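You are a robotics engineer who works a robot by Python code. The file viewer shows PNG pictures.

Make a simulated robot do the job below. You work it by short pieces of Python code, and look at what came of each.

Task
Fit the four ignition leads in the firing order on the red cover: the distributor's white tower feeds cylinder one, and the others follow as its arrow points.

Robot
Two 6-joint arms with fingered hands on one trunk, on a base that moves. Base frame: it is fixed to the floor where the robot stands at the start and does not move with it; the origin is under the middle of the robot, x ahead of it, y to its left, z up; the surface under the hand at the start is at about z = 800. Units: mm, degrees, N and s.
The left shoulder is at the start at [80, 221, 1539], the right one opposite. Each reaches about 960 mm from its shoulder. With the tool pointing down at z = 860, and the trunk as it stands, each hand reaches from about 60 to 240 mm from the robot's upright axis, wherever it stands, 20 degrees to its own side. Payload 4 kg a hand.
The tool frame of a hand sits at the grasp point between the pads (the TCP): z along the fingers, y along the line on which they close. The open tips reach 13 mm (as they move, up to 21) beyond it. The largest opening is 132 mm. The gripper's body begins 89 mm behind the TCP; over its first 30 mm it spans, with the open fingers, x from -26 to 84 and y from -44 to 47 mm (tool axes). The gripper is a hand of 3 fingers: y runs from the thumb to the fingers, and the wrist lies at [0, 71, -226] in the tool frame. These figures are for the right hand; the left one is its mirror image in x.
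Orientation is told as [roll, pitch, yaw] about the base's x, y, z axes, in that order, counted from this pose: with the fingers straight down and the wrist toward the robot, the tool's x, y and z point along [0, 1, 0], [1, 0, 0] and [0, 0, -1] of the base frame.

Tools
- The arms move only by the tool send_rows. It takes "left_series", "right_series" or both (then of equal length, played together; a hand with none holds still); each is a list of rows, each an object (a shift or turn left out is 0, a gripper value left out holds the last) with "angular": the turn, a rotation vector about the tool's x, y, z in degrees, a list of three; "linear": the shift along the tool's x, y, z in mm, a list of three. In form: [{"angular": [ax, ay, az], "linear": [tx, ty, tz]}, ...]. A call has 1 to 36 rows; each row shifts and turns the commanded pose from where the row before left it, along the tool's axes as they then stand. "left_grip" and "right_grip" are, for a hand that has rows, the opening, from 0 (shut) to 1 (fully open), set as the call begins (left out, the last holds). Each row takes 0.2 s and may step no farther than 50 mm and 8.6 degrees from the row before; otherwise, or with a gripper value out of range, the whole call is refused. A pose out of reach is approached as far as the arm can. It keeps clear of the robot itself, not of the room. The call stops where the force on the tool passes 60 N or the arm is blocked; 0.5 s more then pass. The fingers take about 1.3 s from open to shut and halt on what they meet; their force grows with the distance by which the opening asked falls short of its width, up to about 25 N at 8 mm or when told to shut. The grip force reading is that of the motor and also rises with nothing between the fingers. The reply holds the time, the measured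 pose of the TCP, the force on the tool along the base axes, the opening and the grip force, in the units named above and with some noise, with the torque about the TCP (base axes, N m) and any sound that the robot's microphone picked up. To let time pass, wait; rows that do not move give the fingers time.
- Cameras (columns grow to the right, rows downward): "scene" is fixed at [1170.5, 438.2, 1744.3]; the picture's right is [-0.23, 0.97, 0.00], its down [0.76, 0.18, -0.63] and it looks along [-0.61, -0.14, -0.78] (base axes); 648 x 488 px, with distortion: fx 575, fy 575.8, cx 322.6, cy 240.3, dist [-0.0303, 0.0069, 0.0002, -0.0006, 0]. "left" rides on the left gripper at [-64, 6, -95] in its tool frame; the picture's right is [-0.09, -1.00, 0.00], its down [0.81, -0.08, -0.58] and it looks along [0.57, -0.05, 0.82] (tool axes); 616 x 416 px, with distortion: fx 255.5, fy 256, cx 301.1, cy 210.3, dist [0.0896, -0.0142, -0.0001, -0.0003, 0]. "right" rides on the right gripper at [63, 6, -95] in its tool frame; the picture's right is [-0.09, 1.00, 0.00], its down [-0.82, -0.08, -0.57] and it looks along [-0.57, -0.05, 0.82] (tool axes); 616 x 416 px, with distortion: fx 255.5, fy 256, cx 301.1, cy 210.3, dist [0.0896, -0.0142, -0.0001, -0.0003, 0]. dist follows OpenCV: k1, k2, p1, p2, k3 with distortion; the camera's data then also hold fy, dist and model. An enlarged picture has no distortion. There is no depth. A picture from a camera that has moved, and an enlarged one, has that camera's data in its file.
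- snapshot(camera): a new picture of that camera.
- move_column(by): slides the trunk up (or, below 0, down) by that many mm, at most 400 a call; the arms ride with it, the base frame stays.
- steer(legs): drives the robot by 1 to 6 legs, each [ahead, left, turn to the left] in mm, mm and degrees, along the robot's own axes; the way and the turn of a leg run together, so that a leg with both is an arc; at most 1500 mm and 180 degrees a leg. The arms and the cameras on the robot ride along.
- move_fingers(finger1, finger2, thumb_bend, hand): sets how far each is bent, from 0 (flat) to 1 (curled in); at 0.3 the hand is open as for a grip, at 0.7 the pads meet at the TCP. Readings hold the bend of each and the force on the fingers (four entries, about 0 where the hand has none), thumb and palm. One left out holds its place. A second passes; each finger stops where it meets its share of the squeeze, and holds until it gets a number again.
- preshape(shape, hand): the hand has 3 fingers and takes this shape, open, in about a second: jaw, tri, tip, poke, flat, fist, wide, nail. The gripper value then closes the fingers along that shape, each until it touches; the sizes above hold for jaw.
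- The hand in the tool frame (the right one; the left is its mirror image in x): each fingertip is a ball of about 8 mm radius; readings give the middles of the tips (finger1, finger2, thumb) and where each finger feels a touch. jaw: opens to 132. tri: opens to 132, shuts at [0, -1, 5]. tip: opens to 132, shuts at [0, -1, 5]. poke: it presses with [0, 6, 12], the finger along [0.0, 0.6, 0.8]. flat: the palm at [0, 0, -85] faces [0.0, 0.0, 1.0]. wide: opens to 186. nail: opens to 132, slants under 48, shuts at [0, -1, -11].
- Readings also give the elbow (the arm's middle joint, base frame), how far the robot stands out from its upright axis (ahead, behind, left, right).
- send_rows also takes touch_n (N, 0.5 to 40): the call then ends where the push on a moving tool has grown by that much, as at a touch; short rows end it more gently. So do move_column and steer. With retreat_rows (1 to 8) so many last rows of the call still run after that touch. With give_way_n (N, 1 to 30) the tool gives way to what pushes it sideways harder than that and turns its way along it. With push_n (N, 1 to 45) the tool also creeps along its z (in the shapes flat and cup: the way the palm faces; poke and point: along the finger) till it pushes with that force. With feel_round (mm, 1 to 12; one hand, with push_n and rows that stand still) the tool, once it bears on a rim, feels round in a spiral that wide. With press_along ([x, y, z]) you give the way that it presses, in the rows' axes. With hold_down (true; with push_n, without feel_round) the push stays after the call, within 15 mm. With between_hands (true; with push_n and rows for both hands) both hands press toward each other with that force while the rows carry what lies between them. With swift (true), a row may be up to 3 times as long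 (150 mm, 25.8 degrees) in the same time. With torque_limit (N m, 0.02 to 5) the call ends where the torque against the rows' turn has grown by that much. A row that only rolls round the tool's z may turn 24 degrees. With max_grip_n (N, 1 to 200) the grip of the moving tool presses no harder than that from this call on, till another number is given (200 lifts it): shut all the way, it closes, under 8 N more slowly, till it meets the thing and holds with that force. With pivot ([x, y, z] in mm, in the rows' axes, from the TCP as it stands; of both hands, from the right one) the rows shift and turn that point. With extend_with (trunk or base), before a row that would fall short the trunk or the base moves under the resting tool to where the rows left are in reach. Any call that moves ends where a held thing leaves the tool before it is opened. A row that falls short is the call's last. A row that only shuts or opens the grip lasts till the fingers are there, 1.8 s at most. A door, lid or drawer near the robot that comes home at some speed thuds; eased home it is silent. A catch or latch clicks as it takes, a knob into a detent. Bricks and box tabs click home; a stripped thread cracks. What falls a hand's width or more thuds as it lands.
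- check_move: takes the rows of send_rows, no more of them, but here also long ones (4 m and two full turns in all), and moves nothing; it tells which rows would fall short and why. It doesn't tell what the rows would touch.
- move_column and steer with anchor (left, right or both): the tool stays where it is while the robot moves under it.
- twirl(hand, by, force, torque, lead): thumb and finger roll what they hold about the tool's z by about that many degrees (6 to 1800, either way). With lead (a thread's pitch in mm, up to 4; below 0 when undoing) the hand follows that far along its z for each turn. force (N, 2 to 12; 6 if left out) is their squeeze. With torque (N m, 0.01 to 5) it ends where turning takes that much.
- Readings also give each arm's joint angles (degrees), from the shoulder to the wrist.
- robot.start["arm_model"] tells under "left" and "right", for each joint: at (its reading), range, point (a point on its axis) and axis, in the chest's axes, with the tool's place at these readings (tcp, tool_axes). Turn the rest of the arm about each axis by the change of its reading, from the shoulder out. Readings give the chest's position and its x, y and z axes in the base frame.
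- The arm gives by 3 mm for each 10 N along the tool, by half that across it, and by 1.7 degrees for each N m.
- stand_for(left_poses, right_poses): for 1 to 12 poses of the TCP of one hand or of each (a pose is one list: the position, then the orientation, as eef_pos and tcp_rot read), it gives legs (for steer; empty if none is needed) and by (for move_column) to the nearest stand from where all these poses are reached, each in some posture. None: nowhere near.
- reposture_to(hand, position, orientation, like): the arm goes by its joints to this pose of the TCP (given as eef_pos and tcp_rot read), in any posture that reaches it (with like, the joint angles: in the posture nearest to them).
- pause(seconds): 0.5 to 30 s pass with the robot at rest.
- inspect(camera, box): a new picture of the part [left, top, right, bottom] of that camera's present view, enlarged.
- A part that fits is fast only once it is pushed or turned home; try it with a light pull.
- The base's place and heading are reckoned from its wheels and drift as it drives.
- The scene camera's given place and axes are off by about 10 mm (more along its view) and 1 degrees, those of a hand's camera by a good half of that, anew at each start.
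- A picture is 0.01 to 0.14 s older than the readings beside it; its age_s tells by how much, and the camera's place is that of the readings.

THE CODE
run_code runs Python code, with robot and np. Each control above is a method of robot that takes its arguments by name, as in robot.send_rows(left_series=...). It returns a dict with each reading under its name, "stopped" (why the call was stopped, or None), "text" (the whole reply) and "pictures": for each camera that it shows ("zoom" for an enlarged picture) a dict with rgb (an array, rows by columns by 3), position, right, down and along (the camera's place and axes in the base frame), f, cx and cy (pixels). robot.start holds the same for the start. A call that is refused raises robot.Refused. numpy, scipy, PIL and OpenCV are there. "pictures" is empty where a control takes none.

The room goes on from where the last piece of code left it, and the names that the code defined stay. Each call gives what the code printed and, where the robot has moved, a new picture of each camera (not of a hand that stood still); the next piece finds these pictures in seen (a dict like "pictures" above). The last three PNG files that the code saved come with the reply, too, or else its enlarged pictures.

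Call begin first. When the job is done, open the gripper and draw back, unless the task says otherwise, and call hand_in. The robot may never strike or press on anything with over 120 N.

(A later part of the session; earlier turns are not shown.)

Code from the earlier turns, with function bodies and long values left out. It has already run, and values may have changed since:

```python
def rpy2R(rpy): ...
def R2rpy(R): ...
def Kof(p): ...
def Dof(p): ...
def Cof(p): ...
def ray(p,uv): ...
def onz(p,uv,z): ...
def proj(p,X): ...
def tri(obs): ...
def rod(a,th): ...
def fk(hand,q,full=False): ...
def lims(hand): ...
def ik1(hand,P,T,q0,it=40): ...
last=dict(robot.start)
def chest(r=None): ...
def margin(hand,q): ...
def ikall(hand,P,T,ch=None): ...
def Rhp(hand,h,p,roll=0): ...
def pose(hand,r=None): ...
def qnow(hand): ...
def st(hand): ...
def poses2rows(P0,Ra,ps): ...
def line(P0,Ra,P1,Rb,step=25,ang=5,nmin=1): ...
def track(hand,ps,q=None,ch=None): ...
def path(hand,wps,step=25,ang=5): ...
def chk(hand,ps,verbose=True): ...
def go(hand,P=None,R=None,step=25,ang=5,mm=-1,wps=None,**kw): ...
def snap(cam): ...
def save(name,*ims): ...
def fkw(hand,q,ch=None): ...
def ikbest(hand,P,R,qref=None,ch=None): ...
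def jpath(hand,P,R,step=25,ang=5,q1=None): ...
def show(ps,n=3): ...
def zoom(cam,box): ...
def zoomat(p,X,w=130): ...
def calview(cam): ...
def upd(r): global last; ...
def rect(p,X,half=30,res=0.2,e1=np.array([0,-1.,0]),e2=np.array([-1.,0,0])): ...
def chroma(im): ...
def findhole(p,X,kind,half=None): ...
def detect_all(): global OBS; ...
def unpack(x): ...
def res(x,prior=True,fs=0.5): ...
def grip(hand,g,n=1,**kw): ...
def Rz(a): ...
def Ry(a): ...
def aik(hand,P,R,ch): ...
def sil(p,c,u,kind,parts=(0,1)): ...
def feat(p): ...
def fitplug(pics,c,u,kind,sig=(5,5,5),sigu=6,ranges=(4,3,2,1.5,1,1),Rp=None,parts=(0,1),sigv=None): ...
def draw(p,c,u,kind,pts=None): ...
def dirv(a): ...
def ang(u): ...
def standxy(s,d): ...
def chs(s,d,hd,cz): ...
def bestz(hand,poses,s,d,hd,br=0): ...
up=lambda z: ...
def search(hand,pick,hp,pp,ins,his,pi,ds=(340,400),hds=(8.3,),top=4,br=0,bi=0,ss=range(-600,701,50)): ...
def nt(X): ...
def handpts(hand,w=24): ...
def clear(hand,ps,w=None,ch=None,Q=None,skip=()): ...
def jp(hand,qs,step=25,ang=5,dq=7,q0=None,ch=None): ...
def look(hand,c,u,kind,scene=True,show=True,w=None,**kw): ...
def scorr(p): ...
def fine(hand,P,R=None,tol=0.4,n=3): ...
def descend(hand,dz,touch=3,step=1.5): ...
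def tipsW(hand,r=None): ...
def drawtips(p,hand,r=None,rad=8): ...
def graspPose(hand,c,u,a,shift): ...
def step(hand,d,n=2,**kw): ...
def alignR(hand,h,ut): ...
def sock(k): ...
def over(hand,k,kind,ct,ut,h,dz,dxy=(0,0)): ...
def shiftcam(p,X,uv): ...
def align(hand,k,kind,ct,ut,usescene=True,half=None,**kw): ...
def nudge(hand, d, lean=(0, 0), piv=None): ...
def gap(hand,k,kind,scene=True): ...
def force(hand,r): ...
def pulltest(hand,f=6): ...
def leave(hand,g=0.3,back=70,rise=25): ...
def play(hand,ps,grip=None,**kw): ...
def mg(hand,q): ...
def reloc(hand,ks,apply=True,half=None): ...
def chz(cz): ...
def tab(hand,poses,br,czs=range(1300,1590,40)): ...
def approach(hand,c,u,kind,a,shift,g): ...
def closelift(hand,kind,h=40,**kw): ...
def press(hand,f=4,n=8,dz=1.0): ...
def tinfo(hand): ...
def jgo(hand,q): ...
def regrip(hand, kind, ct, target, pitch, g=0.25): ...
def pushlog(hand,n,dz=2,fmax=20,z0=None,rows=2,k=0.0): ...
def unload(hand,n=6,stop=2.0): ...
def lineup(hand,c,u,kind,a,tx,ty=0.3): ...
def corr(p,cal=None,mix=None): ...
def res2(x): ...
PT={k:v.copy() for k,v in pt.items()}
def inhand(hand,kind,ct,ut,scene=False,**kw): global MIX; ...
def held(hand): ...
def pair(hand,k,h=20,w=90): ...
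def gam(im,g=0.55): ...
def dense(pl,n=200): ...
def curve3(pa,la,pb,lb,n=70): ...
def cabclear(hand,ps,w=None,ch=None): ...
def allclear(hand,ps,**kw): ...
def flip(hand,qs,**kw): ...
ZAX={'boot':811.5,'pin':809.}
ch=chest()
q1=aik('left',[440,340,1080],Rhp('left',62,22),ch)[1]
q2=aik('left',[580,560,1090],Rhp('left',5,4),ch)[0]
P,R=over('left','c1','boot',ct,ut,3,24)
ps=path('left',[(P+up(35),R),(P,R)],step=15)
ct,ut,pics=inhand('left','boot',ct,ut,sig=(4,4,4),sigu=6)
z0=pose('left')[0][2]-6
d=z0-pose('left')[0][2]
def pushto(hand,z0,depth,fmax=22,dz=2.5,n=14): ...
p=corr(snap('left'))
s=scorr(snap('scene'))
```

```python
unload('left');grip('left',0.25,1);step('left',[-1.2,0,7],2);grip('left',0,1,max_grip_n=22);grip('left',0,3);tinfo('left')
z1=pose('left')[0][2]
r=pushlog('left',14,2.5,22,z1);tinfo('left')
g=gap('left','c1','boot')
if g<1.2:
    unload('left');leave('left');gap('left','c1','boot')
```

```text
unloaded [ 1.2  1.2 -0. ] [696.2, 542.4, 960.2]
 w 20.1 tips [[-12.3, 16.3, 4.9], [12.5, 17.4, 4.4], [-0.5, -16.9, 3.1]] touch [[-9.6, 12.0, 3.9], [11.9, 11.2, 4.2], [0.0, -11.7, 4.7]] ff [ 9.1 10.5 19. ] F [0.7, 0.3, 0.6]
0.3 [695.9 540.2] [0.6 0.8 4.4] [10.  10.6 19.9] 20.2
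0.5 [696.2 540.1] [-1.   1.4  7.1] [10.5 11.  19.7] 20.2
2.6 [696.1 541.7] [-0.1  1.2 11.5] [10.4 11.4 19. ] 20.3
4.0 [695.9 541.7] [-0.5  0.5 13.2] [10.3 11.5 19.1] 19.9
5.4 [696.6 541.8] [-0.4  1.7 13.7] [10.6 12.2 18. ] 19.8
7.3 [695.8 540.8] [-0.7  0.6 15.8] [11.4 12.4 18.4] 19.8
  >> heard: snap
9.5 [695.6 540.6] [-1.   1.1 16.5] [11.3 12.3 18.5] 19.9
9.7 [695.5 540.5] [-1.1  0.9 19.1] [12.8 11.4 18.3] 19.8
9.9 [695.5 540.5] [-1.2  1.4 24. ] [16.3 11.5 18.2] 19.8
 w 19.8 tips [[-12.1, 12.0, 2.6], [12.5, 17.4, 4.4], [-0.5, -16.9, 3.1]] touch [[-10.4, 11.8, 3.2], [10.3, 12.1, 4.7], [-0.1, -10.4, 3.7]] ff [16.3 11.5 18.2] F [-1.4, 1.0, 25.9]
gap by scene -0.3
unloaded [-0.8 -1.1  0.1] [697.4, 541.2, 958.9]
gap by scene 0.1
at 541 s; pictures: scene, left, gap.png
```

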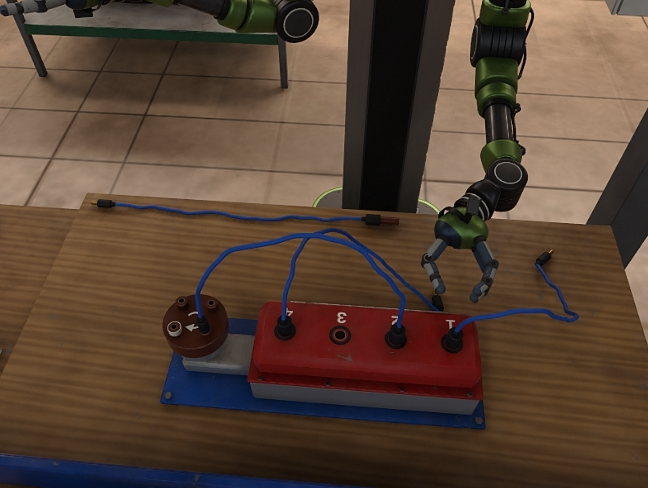

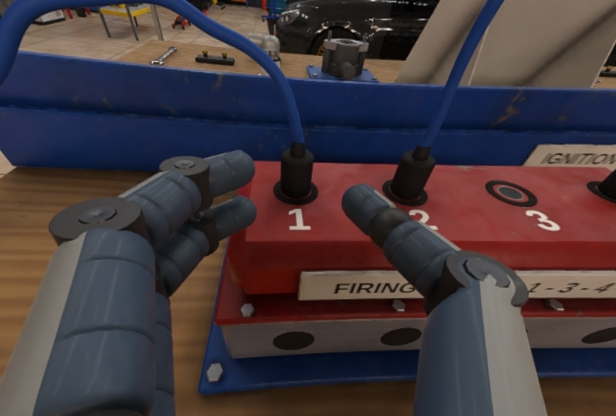

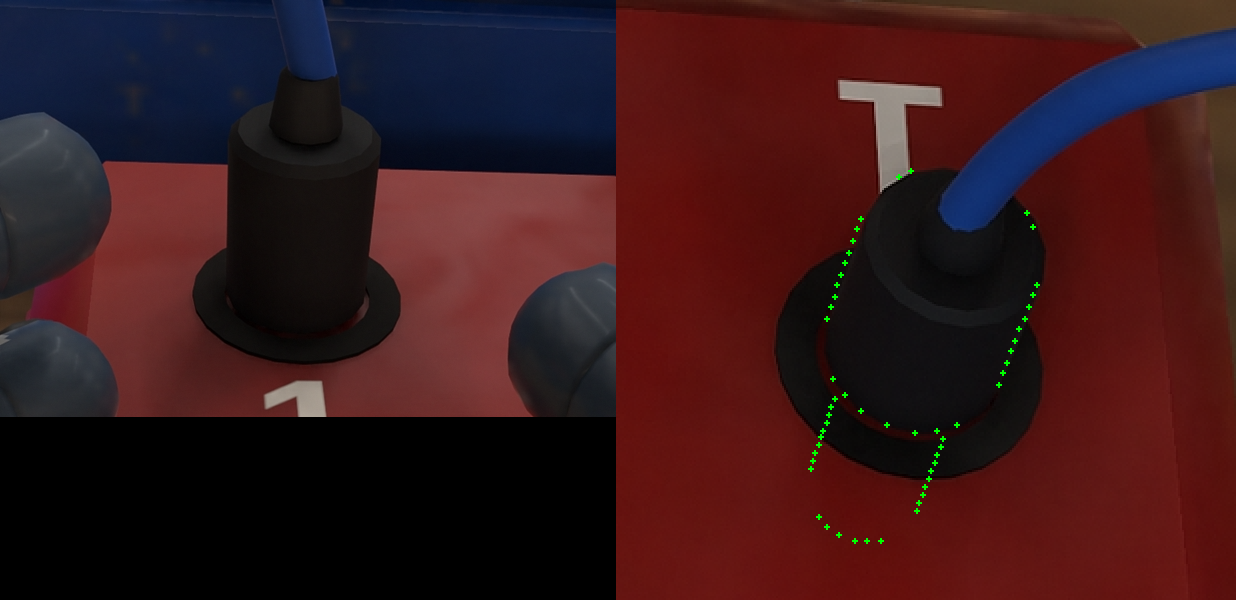

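```python
go('left',wps=[([560,530,1000],Rhp('left',8,12)),([520,530,1050],Rhp('left',15,28))],step=15)
upd(robot.move_column(by=1582-chest()[0][2]));st('left')
s=scorr(snap('scene'));a=onz(s,(538,262),805);b=onz(s,(553,250),805);print(a,b,ang((b-a)/np.linalg.norm(b-a)))
cm=a+(b-a)*0.42;hp=ang(b-a)[0]-180
tab('left',[([cm[0],cm[1],815],hp,90),([cm[0],cm[1],875],hp,88)],0,czs=[1540,1582])
ps=path('left',[([450,610,1080],Rhp('left',10,55)),([400,690,960],Rhp('left',-10,75)),([cm[0],cm[1],875],Rhp('left',hp,86))]);chk('left',ps);allclear('left',ps)
save('z',zoom('scene',[440,220,620,355]))
```

```text
left P [ 522.   531.6 1160.8] rpy [-62.2  -0.1 104.8] F [-0.1, -0.2, 0.7] w 39.7 ff 0.0 q [  0.1 -16.7 122.3  38.4 -46.   68.8] t 545.2
[392.1 711.1 805. ] [352.7 741.9 805. ] (np.float64(141.95997047178747), np.float64(-1.3032967483192386e-13))
1540 [31, 15, 55, 14, -108, 21](6) [32, 11, 72, 16, -120, 22](-4)
1582 [31, 21, 38, 13, -97, 18](17) [32, 13, 62, 15, -112, 20](2)
margin min 2 end 3 maxdq 7 qend [  33.   13.   62.   16. -112.   18.]
{'table': (67, 19, 4)}
at 545 s; pictures: scene, right, left, z.png
```

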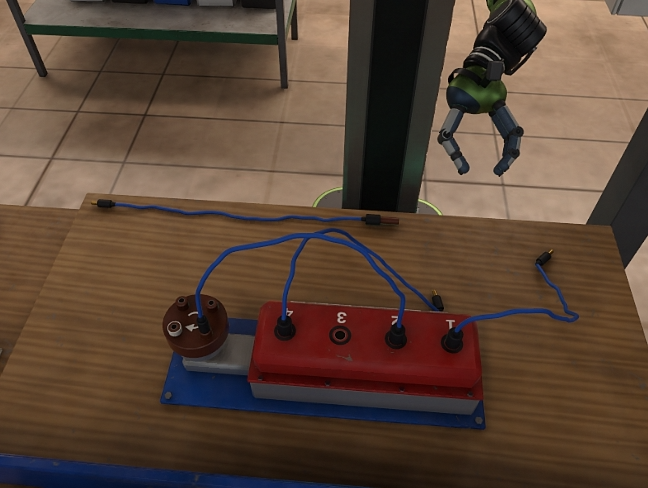

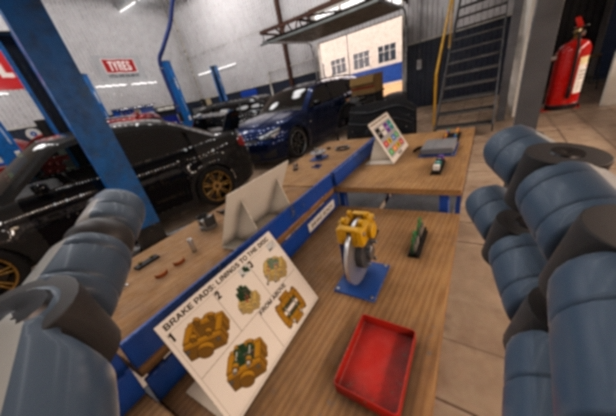

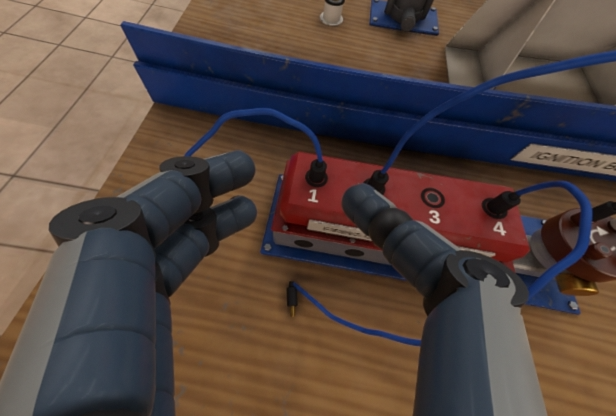

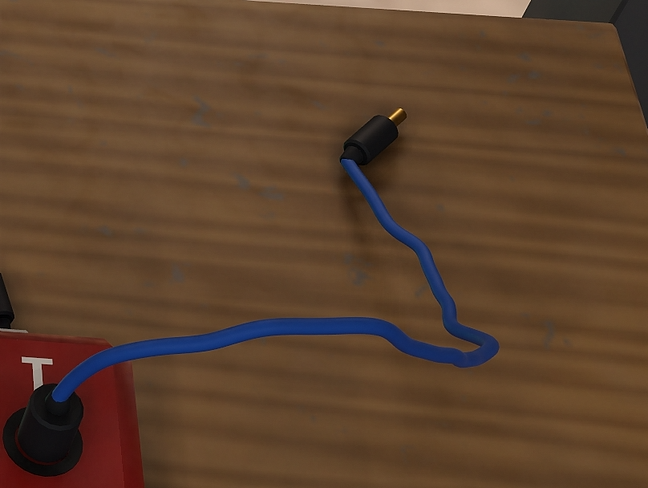

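```python
ps=path('left',[([450,610,1060],Rhp('left',12,52)),([400,690,930],Rhp('left',0,72)),([cm[0],cm[1],862],Rhp('left',hp+5,86))]);chk('left',ps);allclear('left',ps)
play('left',ps,grip=0.3);upd(robot.pause(seconds=0.5));st('left')
def approach(hand,c,u,kind,a,shift,g,hov=18):
    c=np.array([c[0],c[1],ZAX[kind]])
    c,u,pics=look(hand,c,u,kind,scene=False,sig=(7,7,1.5),sigu=10,ranges=(8,6,4,3,2,1,1),sigv=1.5);print('far',c,ang(u));save('far',draw(pics[0],c,u,kind))
    G,R=graspPose(hand,c,u,a,shift);G[2]=817
    go(hand,G+up(hov),R,grip=g,step=10);upd(robot.pause(seconds=0.5))
    c,u,pics=look(hand,c,u,kind,scene=False,sig=(6,6,1.5),ranges=(4,3,2,1,1),sigv=1.5);print('near',c,ang(u))
    return c,u
def settle(hand,c,u,kind,a,shift):
    G,R=graspPose(hand,c,u,a,shift);G[2]=817
    go(hand,G+up(6),R,step=6)
    descend(hand,14,touch=3,step=1.2);r=step(hand,[0,0,0],2);st(hand);print(force(hand,r),last[hand+'_finger forces'])
    P,R=pose(hand);return inhand(hand,kind,R.T@(c-P),R.T@u,sig=(4,4,2),sigu=4,sigv=1.5)
c,u=approach('left',cm,dirv(hp+180),'pin',2,0.5,0.235)
```

```text
margin min 7 end 7 maxdq 5 qend [  34.   13.   59.   18. -108.   22.]
{'table': (54, 20, 4)}
left P [373.9 723.  864.4] rpy [-3.9  0.4 56.8] F [-0.2, 0.1, -0.3] w 39.7 ff 0.1 q [  34.3   11.9   61.6   18.3 -109.7   21.8] t 550.8
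far [379.8 724.5 809.7] (np.float64(144.26903550219535), np.float64(-0.32339086347250284))
near [379.8 724.6 810.1] (np.float64(144.35084554901115), np.float64(-0.14092637592728388))
at 553 s; pictures: scene, left, far.png, look.png
```

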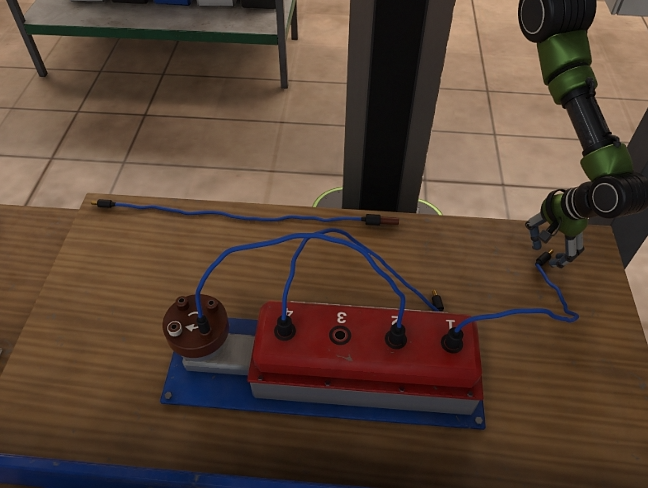

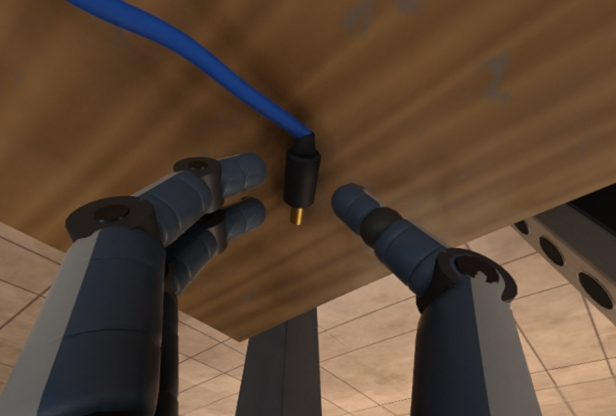

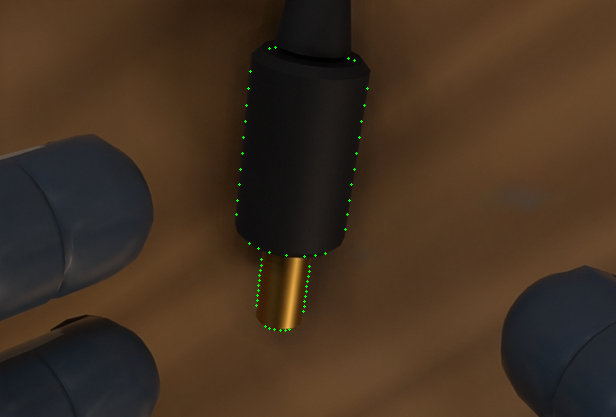

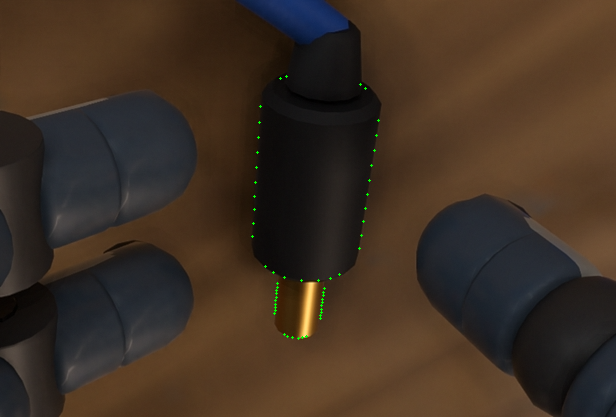

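```python
ct,ut,pics=settle('left',c,u,'pin',2,0.3)
P,R=pose('left')
if abs(ct[0]-0.5)>0.8 or abs(ct[1])>1.2: step('left',R@np.array([ct[0]-0.5,ct[1],0]),2)
press('left',4.5)
ct,ut,pics=inhand('left','pin',ct,ut,sig=(3,3,2),sigu=4,sigv=1.5)
grip('left',0.0,1,max_grip_n=8);grip('left',0.0,3);tinfo('left')
step('left',[0,0,4],1);step('left',[0,0,5],3);tinfo('left');held('left')
upd(robot.pause(seconds=2))
ct,ut,pics=inhand('left','pin',ct,ut,sig=(3,3,2),sigu=5,sigv=3)
```

```text
STOPPED: stopped in row 10 (left hand): the force on the tool changed by as much as was asked; the commanded pose now lies on the row's line, as far along as the tool got
  >> stopped in row 10 (left hand): the force on the tool changed by as much as was asked; the commanded pose now lies on the row's line, as far along as the tool got
left P [381.5 724.9 815. ] rpy [ 2.2 -0.1 54.5] F [0.0, 0.4, 2.2] w 31.8 ff 0.0 q [ 30.6  21.4  38.4  13.7 -97.6  21.9] t 556.5
[-0.1  0.2  1.5] [1.7, 0.0, 0.0, 0.0, 0.0, 0.1]
inhand [ 0.5 -0.3  4.6] tilt z,y [ 2.1 -0. ]
press [-2.2  1.1  8.3] [381.8, 725.2, 815.2] [5.9, 0.0, 0.0, 0.1, 4.0, 0.0]
inhand [ 0.5 -0.7  4.6] tilt z,y [ 2. -0.]
 w 14.5 tips [[-12.5, 11.7, 5.3], [10.9, 12.1, 4.7], [0.5, -17.2, 2.7]] touch [[-15.0, 9.8, 10.3], [11.7, 6.0, 5.1], [0.0, -11.2, 3.9]] ff [9.2 3.1 7.2] F [0.8, 1.5, 5.7]
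 w 13.8 tips [[-12.5, 11.7, 5.3], [10.9, 12.1, 4.7], [0.5, -17.2, 2.7]] touch [[-11.1, 5.6, 4.5], [11.5, 6.5, 5.4], [-0.3, -11.2, 4.3]] ff [3.4 3.3 6.8] F [-0.5, 0.1, -1.4]
inhand [ 1.9 -2.4  4.2] tilt z,y [ 0.8 -0.4]
at 564 s; pictures: scene, left, look.png
```

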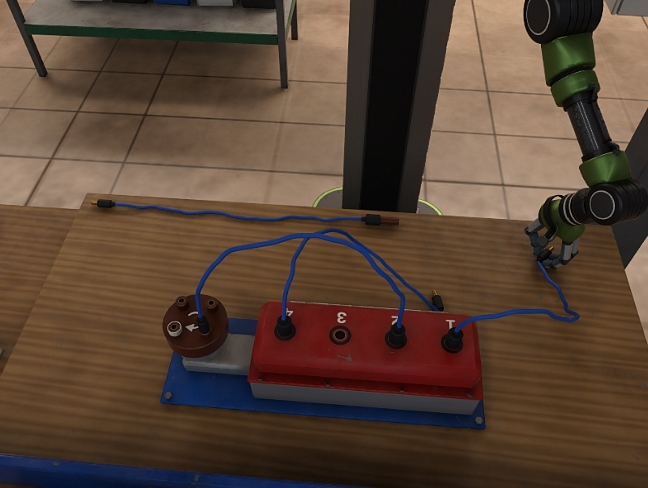

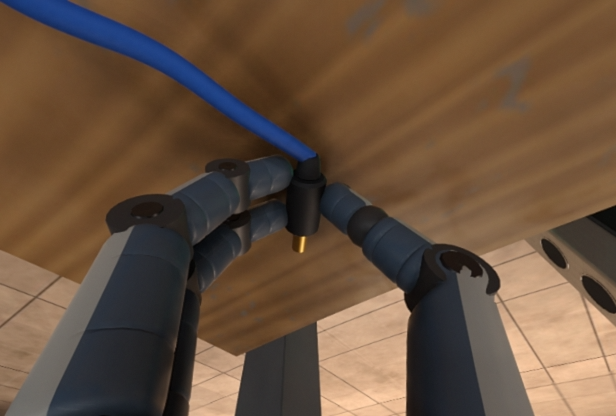

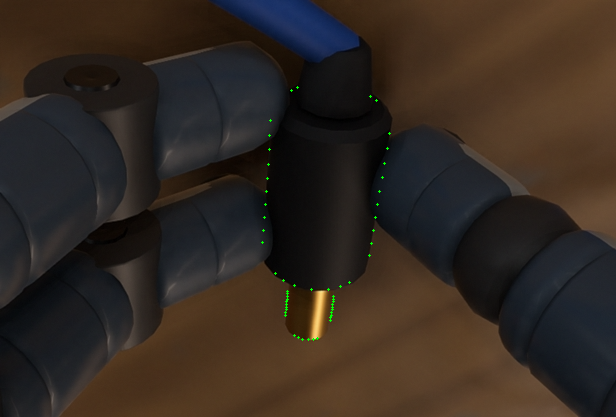

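```python
P,R=pose('left')
ps=path('left',[(P+up(25),R),([400,700,910],Rhp('left',-10,76))],step=8,ang=3);chk('left',ps);play('left',ps);tinfo('left');held('left')
ct,ut,pics=inhand('left','pin',ct,ut,sig=(3,3,2),sigu=5,sigv=3)
for s in(-500,-400,-300,-100,0,100):
    o=[]
    for cz in(1260,1320,1400,1480):
        q=aik('left',PT['t1']+up(15)-dirv(32)*5,Rhp('left',32,2),chs(s,370,0,cz));o.append('%s(%d)'%(q[0].round().astype(int).tolist(),mg('left',q[0])) if q else '-')
    print(s,*o)
```

```text
margin min 8 end 11 maxdq 3 qend [  36.    3.   79.   37. -104.   41.]
 w 14.5 tips [[-12.5, 11.7, 5.3], [10.9, 12.1, 4.7], [-0.2, -18.8, 3.8]] touch [[-10.9, 6.6, 4.7], [10.8, 6.2, 4.2], [0.6, -11.2, 3.9]] ff [3.6 3.5 6.9] F [-0.4, 0.0, -0.9]
inhand [ 2.1 -2.4  4.4] tilt z,y [ 0.5 -0.4]
-500 [38, 18, 86, 75, -49, 22](41) [38, 17, 77, 84, -47, 9](41) [38, 20, 60, 98, -47, -11](40) [38, 30, 28, 115, -53, -38](7)
-400 [27, 11, 95, 66, -39, 30](34) [27, 11, 86, 78, -36, 15](31) [27, 12, 71, 97, -36, -9](30) [27, 18, 48, 118, -41, -35](28)
-300 [15, 8, 100, 52, -30, 43](24) [15, 7, 91, 69, -25, 24](19) [15, 8, 76, 100, -23, -10](18) [15, 13, 55, 129, -30, -43](25)
-100 [-11, 12, 95, -10, -18, 101](13) [-11, 11, 86, -21, -9, 112](3) [-11, 12, 71, -150, -6, -118](1) [-11, 19, 47, -172, -23, -96](-7)
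0 [-22, 18, 86, -43, -21, 133](15) [-22, 18, 76, -68, -15, 159](10) [-22, 20, 59, -122, -17, -146](11) [-22, 32, 25, -154, -34, -110](5)
100 [-31, 28, 71, -67, -25, 157](15) [-31, 28, 60, -90, -23, -178](-6) [-31, 34, 36, -126, -29, -139](16) -
at 567 s; pictures: scene, left, look.png
```

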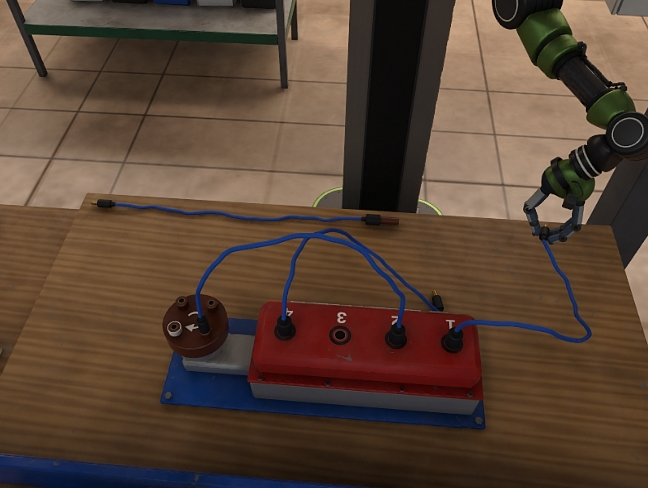

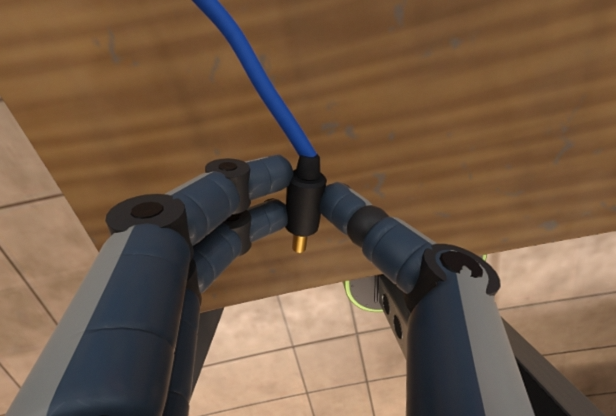

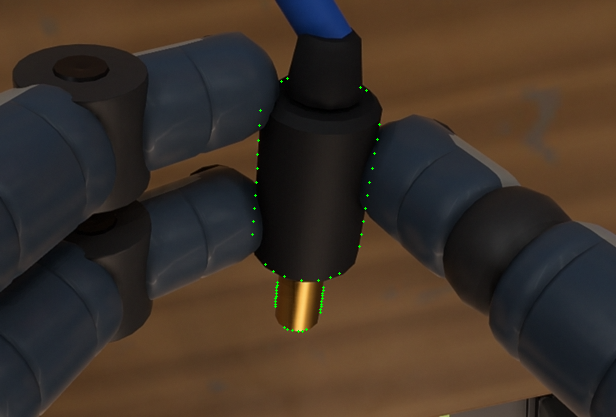

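```python
ps=path('left',[([460,660,1080],Rhp('left',8,45)),([545,630,1220],Rhp('left',10,0))],step=15,ang=4);chk('left',ps);allclear('left',ps);play('left',ps);tinfo('left');held('left')
ct,ut,pics=inhand('left','pin',ct,ut,sig=(3,3,2),sigu=5,sigv=5)
upd(robot.steer(legs=[[44,-300,0]]));print(last['robot x, y, heading']);st('left');held('left')
```

```text
margin min 12 end 36 maxdq 5 qend [ 23. -13. 111.  84. -53.  10.]
{}
 w 14.5 tips [[-12.5, 11.7, 5.3], [10.9, 12.1, 4.7], [-0.2, -18.8, 3.8]] touch [[-11.2, 6.0, 5.4], [10.4, 5.1, 4.6], [-0.3, -11.1, 3.5]] ff [3.3 3.5 7.1] F [0.0, 0.4, -0.4]
inhand [ 2.3 -2.5  4.7] tilt z,y [ 0.  -0.3]
[7.3, 29.1, 0.3]
left P [ 587.5  333.4 1218.7] rpy [-89.9  -0.2 100. ] F [0.0, -1.4, -0.1] w 14.6 ff 8.2 q [ 22.4 -13.9 112.1  83.7 -53.   10.3] t 575.9
at 576 s; pictures: scene, right, left, look.png
```

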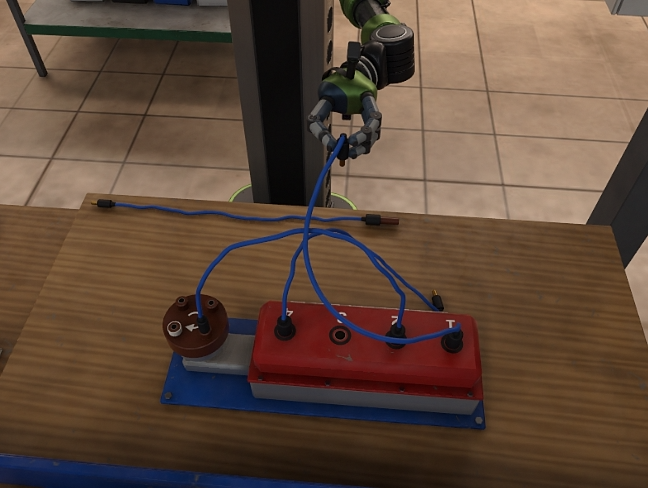

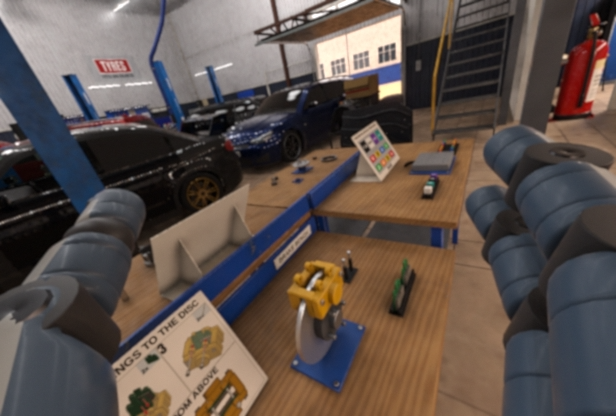

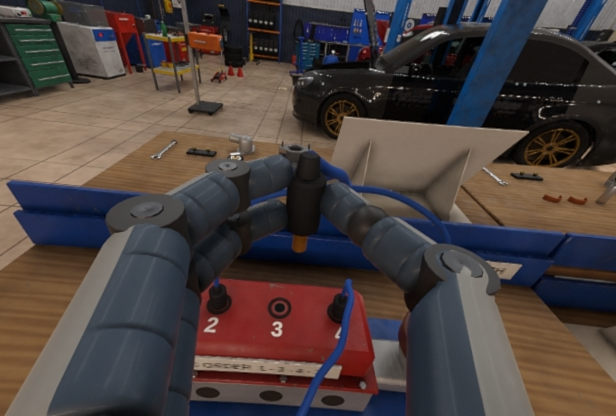

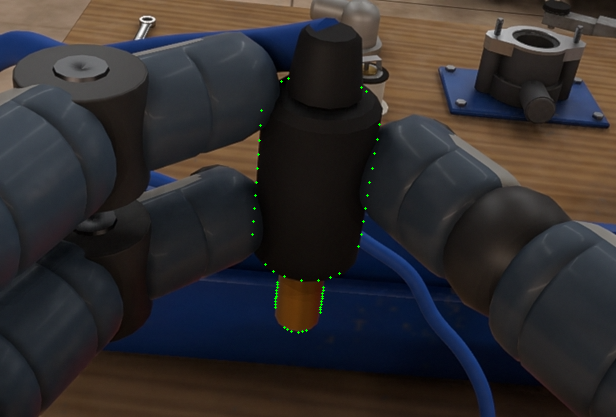

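```python
ps=path('left',[([680,290,1250],Rhp('left',22,0))],step=15,ang=4);chk('left',ps);allclear('left',ps);play('left',ps)
upd(robot.move_column(by=-90,anchor='left'))
upd(robot.steer(legs=[[56,-400,0]],anchor='left'));print(last['robot x, y, heading']);st('left');tinfo('left');held('left')
ps=path('left',[([740,190,1240],Rhp('left',28,0)),([790,100,1170],Rhp('left',32,0)),([795,85,1080],Rhp('left',32,0))],step=15,ang=4);chk('left',ps);allclear('left',ps);print(track('left',ps)[::4].round())
```

```text
margin min 36 end 41 maxdq 5 qend [  3.  -2. 106.  59. -25.  34.]
{'C': (70, 7, 4)}
[61.7, -364.3, 0.6]
left P [ 675.5  303.4 1247.2] rpy [-89.7   0.2 112.8] F [1.0, 0.8, 0.5] w 14.6 ff 7.5 q [ 54.2  23.4  87.4  83.6 -73.3  22. ] t 590.0
 w 14.6 tips [[-12.5, 11.7, 5.3], [12.4, 10.9, 4.4], [-0.7, -17.1, 2.9]] touch [[-11.1, 5.9, 4.4], [11.1, 5.8, 5.3], [0.0, -11.5, 3.9]] ff [2.9 3.9 6.8] F [1.0, 0.8, 0.5]
margin min 44 end 69 maxdq 5 qend [ 21.  13.  74.  95. -30.  -6.]
{'C': (39, 24, 5)}
[[ 52.  23.  88.  82. -71.  22.]
 [ 45.  19.  93.  78. -63.  25.]
 [ 37.  16.  97.  72. -54.  29.]
 [ 31.  14.  95.  71. -45.  26.]
 [ 24.  13.  91.  71. -36.  23.]
 [ 22.  12.  83.  80. -31.  11.]
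 [ 21.  13.  74.  95. -30.  -6.]]
at 590 s; pictures: scene, right, left
```

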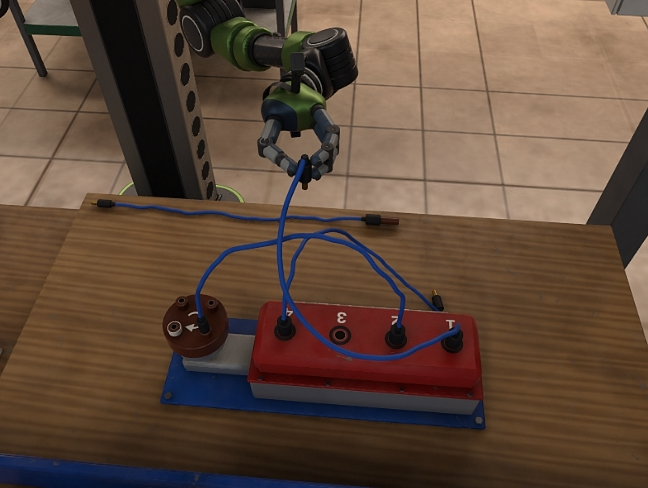

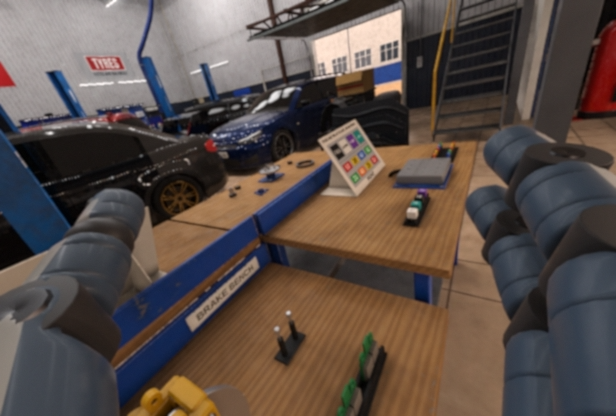

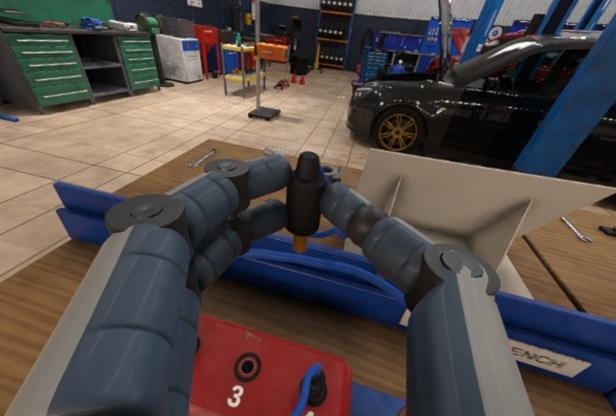

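```python
ps=path('left',[([735,200,1225],Rhp('left',28,0)),([785,100,1140],Rhp('left',32,0)),([785,88,1060],Rhp('left',32,0))],step=10,ang=4);chk('left',ps);allclear('left',ps)
play('left',ps,touch_n=4);st('left');tinfo('left');held('left')
upd(robot.move_column(by=-70,anchor='left'))
ct,ut,pics=inhand('left','pin',ct,ut,sig=(3,3,2),sigu=5,sigv=5)
reloc('left',['t1','t2','t3'],half=34)
```

```text
margin min 43 end 64 maxdq 3 qend [ 22.  12.  72. 100. -31. -12.]
{'C': (33, 36, 5)}
left P [ 784.2   85.2 1063.1] rpy [-90.2   0.1 122.1] F [0.0, 0.5, -0.6] w 14.7 ff 8.1 q [ 21.5  11.1  73.5 100.  -30.5 -11.3] t 605.3
 w 14.7 tips [[-12.5, 11.7, 5.3], [11.9, 12.2, 5.2], [-0.2, -17.6, 3.5]] touch [[-11.8, 5.7, 4.6], [10.9, 4.4, 4.8], [-0.3, -11.6, 4.5]] ff [3.2 3.3 6.7] F [0.0, 0.5, -0.6]
inhand [ 2.3 -2.5  4.8] tilt z,y [ 0.3 -0.8]
t1 [1.1 2.1 0. ] 0.95
t3 [  6.7 -23.3   0. ] 0.58
shift at sockets [-1.4 -4.5  0. ]
at 607 s; pictures: scene, right, left, look.png, reloc.png
```

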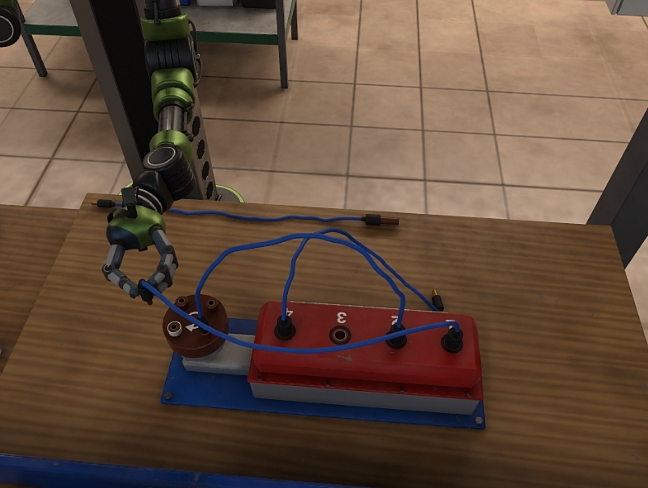

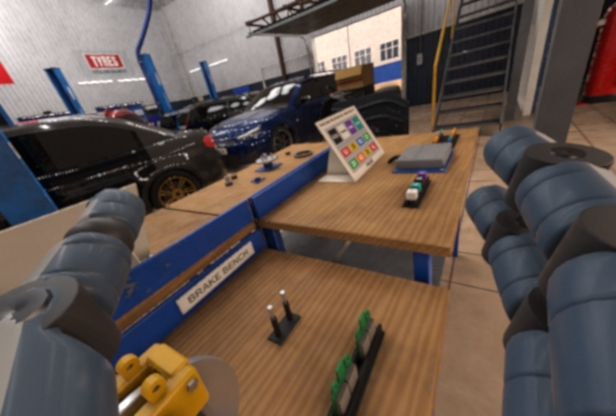

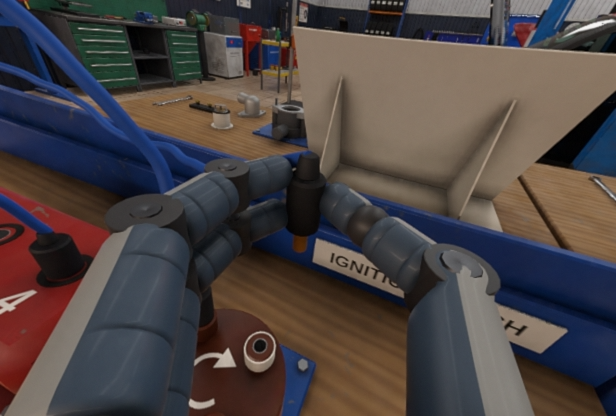

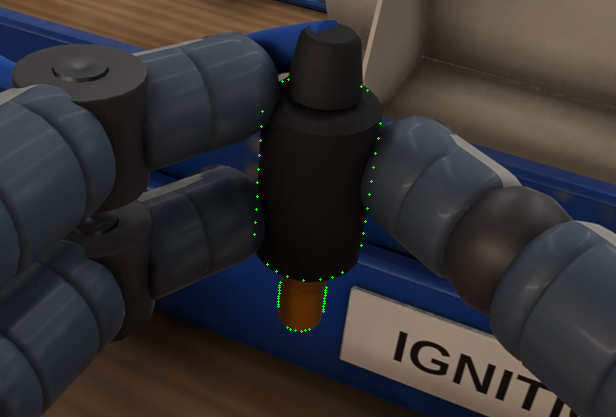

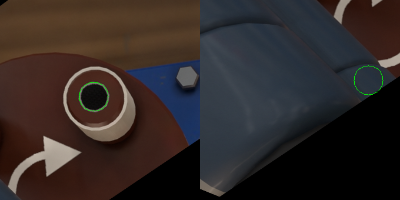

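```python
P,R=over('left','t1','pin',ct,ut,33,14);go('left',wps=[(P+up(25),R),(P,R)],step=8);upd(robot.pause(seconds=0.5));st('left')
def palign(hand,k,ct,ut):
    za,zb=pair(hand,k,30);X=sock(k);P,R=pose(hand)
    c1,u1=fitplug([za],P+R@ct,R@ut,'pin',sig=(3,3,3),sigu=3);print('hand only',c1+30*u1-X,np.degrees(u1[:2]))
    c2,u2=fitplug([za,zb],c1,u1,'pin',sig=(2,2,2),sigu=2.5,ranges=(2,1.5,1,1));print('both',c2+30*u2-X,np.degrees(u2[:2]))
    g1=dict(zb);g1['rgb']=gam(zb['rgb']);g2=dict(za);g2['rgb']=gam(za['rgb'])
    save('align',draw(g1,c2,u2,'pin',[X,c2+30*u2]),draw(g2,c2,u2,'pin',[X,c2+30*u2]));return za,zb,c2+30*u2-X,np.degrees(u2[:2])
za,zb,off,lean=palign('left','t1',ct,ut)
```

```text
left P [770.   97.6 987.8] rpy [-89.7  -0.5 123.1] F [-1.3, -0.8, 0.1] w 14.6 ff 7.7 q [ 23.2   9.8  74.5  98.7 -31.2 -10.6] t 610.3
hole score 0.96 [0.5 0.5 0. ]
hand only [-0.6 -1.3 13.3] [-1.  -0.6]
both [ 0.8 -0.5 12.4] [0.7 0.4]
at 610 s; pictures: scene, left, align.png
```

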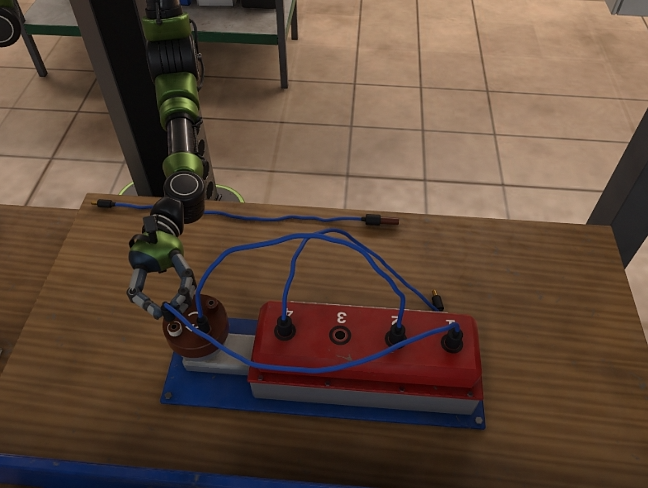

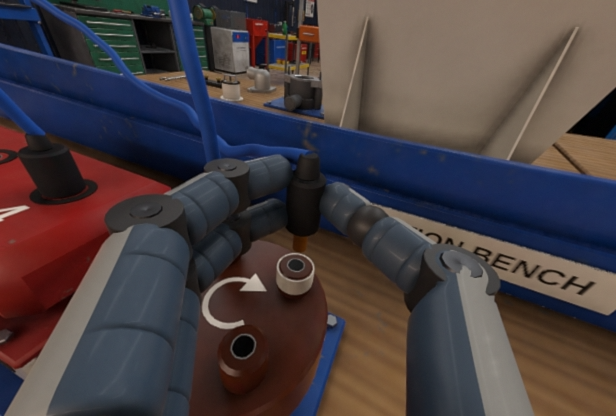

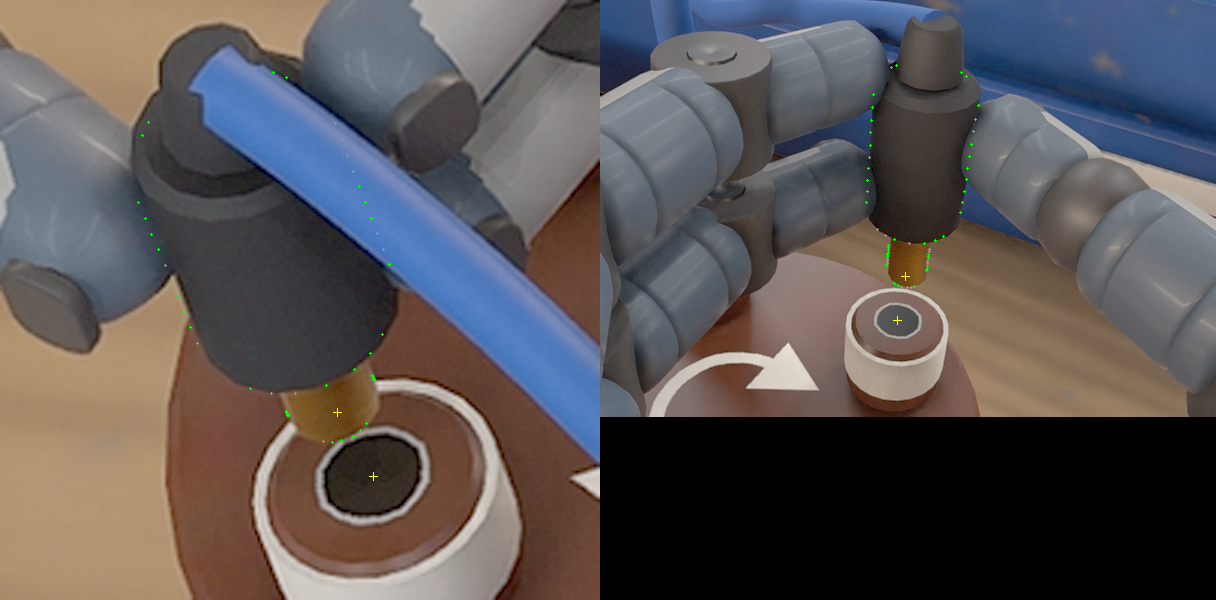

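```python
nudge('left',[-0.8,0.5,-9],(0.7,0.4),ct+ut*30);st('left')
z0=pose('left')[0][2]-3.4
pushto('left',z0,7,fmax=7,dz=1.5,n=10);tinfo('left')
d=z0-pose('left')[0][2]
if d>5:
    grip('left',0,3,max_grip_n=16);tinfo('left')
    r=pushlog('left',14,1.5,17.5,z0);tinfo('left')
za,zb=pair('left','t1',16);save('z',gam(zb['rgb']),gam(za['rgb']))
```

```text
left P [768.8  99.6 978.8] rpy [-88.8  -0.8 123.1] F [0.1, 0.0, -0.3] w 14.6 ff 8.2 q [ 23.4   9.9  73.3  98.7 -31.4 -10.8] t 611.2
-1.9 [767.9 100.1] [-0.1  0.3 -0.2] [3.2 3.4 6.6] 14.6
0.7 [769.3  99.2] [-0.1 -0.1 -0.6] [3.2 3.4 6.8] 14.6
2.7 [767.5 100.1] [ 0.5 -0.1 -0.2] [3.2 3.3 6.8] 14.6
3.5 [769.   98.5] [ 0.6 -0.1  0.8] [3.1 3.2 6.8] 14.6
5.1 [768.8  99.9] [ 0.2 -0.6  1.6] [3.4 3.  7.2] 14.6
4.7 [767.6  98.9] [ 0.4 -0.3  3.3] [3.3 3.2 7. ] 14.6
5.5 [769.6  99.7] [-0.5 -0.8  4.9] [3.4 3.4 7. ] 14.6
9.0 [769.4  99.4] [-0.8 -0.3  4.6] [3.  3.8 6.8] 14.6
 w 14.6 tips [[-12.5, 11.7, 5.3], [11.5, 10.9, 5.5], [-0.2, -17.6, 3.5]] touch [[-10.6, 5.9, 4.7], [10.8, 4.6, 4.9], [-0.3, -10.7, 4.2]] ff [3.  3.8 6.8] F [-1.1, -0.3, 4.2]
 w 15.3 tips [[-12.5, 11.7, 5.3], [11.5, 10.9, 5.5], [-0.1, -17.2, 3.2]] touch [[-10.6, 5.6, 4.2], [10.6, 5.8, 3.6], [0.1, -11.8, 3.3]] ff [ 7.1  7.  14.5] F [-0.3, -0.4, 3.1]
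9.4 [769.5  99.5] [-0.  -1.   3.8] [ 7.3  6.6 14.8] 15.3
10.5 [770.   98.9] [-0.3 -0.2  4.8] [ 7.   7.3 14.3] 15.3
10.9 [769.5  98.9] [ 0.6 -0.7  6. ] [ 7.1  6.7 14.6] 15.3
12.1 [770.1  99.1] [-0.2 -0.8  8.1] [ 7.   6.9 14.7] 15.3
12.0 [770.   99.8] [-0.2 -0.5  9.8] [ 7.   7.  14.3] 14.6
12.5 [770.4  99.9] [-1.  -0.3 11.6] [ 6.9  7.3 14.2] 14.6
11.3 [769.8  99.6] [-1.  -0.6 12.5] [ 7.   7.2 14.3] 14.6
12.9 [769.2  99.4] [-1.5 -0.4 14.2] [ 6.9  7.4 14.1] 14.6
  >> heard: snap
16.7 [770.3  98.8] [-1.4 -0.4 12.9] [ 6.8  7.3 14.1] 14.5
16.9 [770.2  98.8] [ 0.2  0.1 12.5] [ 6.8  7.2 13.9] 14.5
17.0 [770.4  98.8] [-0.9 -0.4 14.3] [ 7.   7.5 14.1] 14.5
17.1 [770.3  98.8] [-0.4  0.5 16.4] [ 6.9  7.4 13.8] 14.4
16.7 [769.1  99.6] [-0.4 -0.1 18.5] [ 6.8  7.4 13.9] 14.5
 w 14.5 tips [[-12.1, 11.6, 5.3], [11.5, 10.9, 5.5], [-0.1, -17.2, 3.2]] touch [[-11.8, 5.7, 4.2], [10.8, 6.1, 3.6], [0.0, -10.7, 3.2]] ff [ 6.8  7.4 13.9] F [-0.5, 0.7, 18.9]
hole score 0.41 [-1.9 -0.9  0. ]
at 627 s; pictures: scene, left, z.png
```

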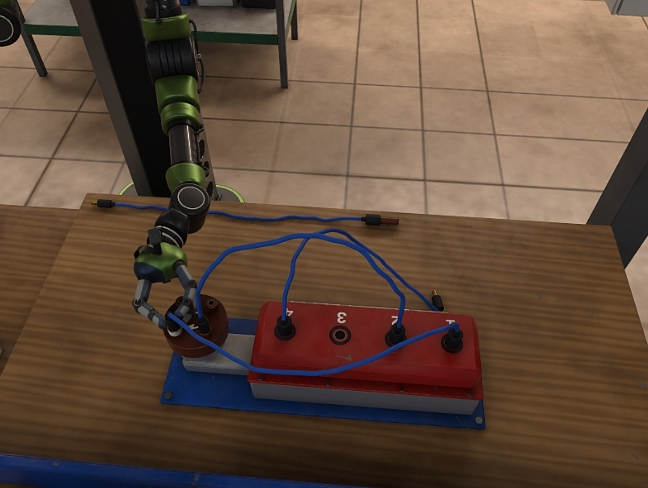

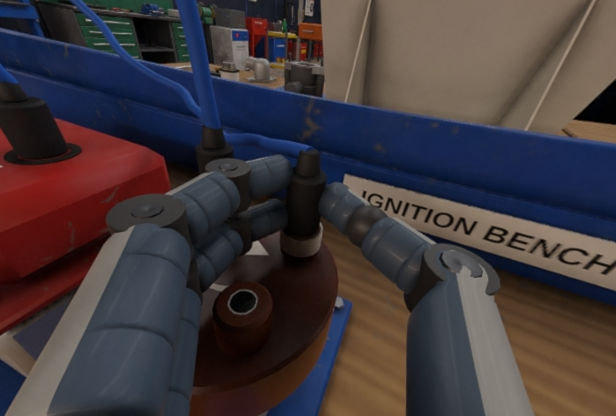

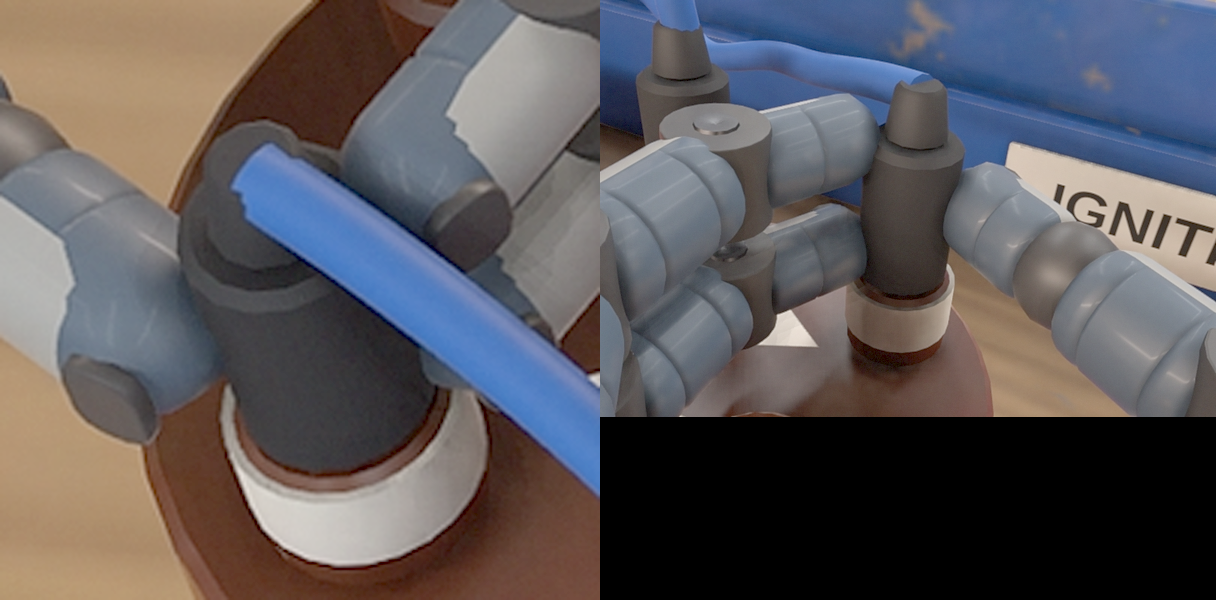

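```python
unload('left');grip('left',0.2,1,max_grip_n=200);P,R=pose('left');b=-dirv(ang(R[:,2])[0])
go('left',wps=[(P+up(3)+b*5,R),(P+up(13)+b*10,R),(P+up(18)+b*30,R),(P+up(25)+b*80,R)],step=5,touch_n=6);st('left')
za,zb=pair('left','t1',16);save('z',gam(zb['rgb']),gam(za['rgb']))
```

```text
unloaded [-0.5  0.5 -1.9] [769.2, 100.2, 958.7]
left P [702.7  55.2 982.8] rpy [-88.7  -0.9 123.1] F [0.1, 1.0, -0.6] w 25.7 ff 0.1 q [ 21.2  -2.6  89.   93.6 -28.8  -4.8] t 638.5
hole score 0.45 [-2.7  0.1  0. ]
at 638 s; pictures: scene, left, z.png
```

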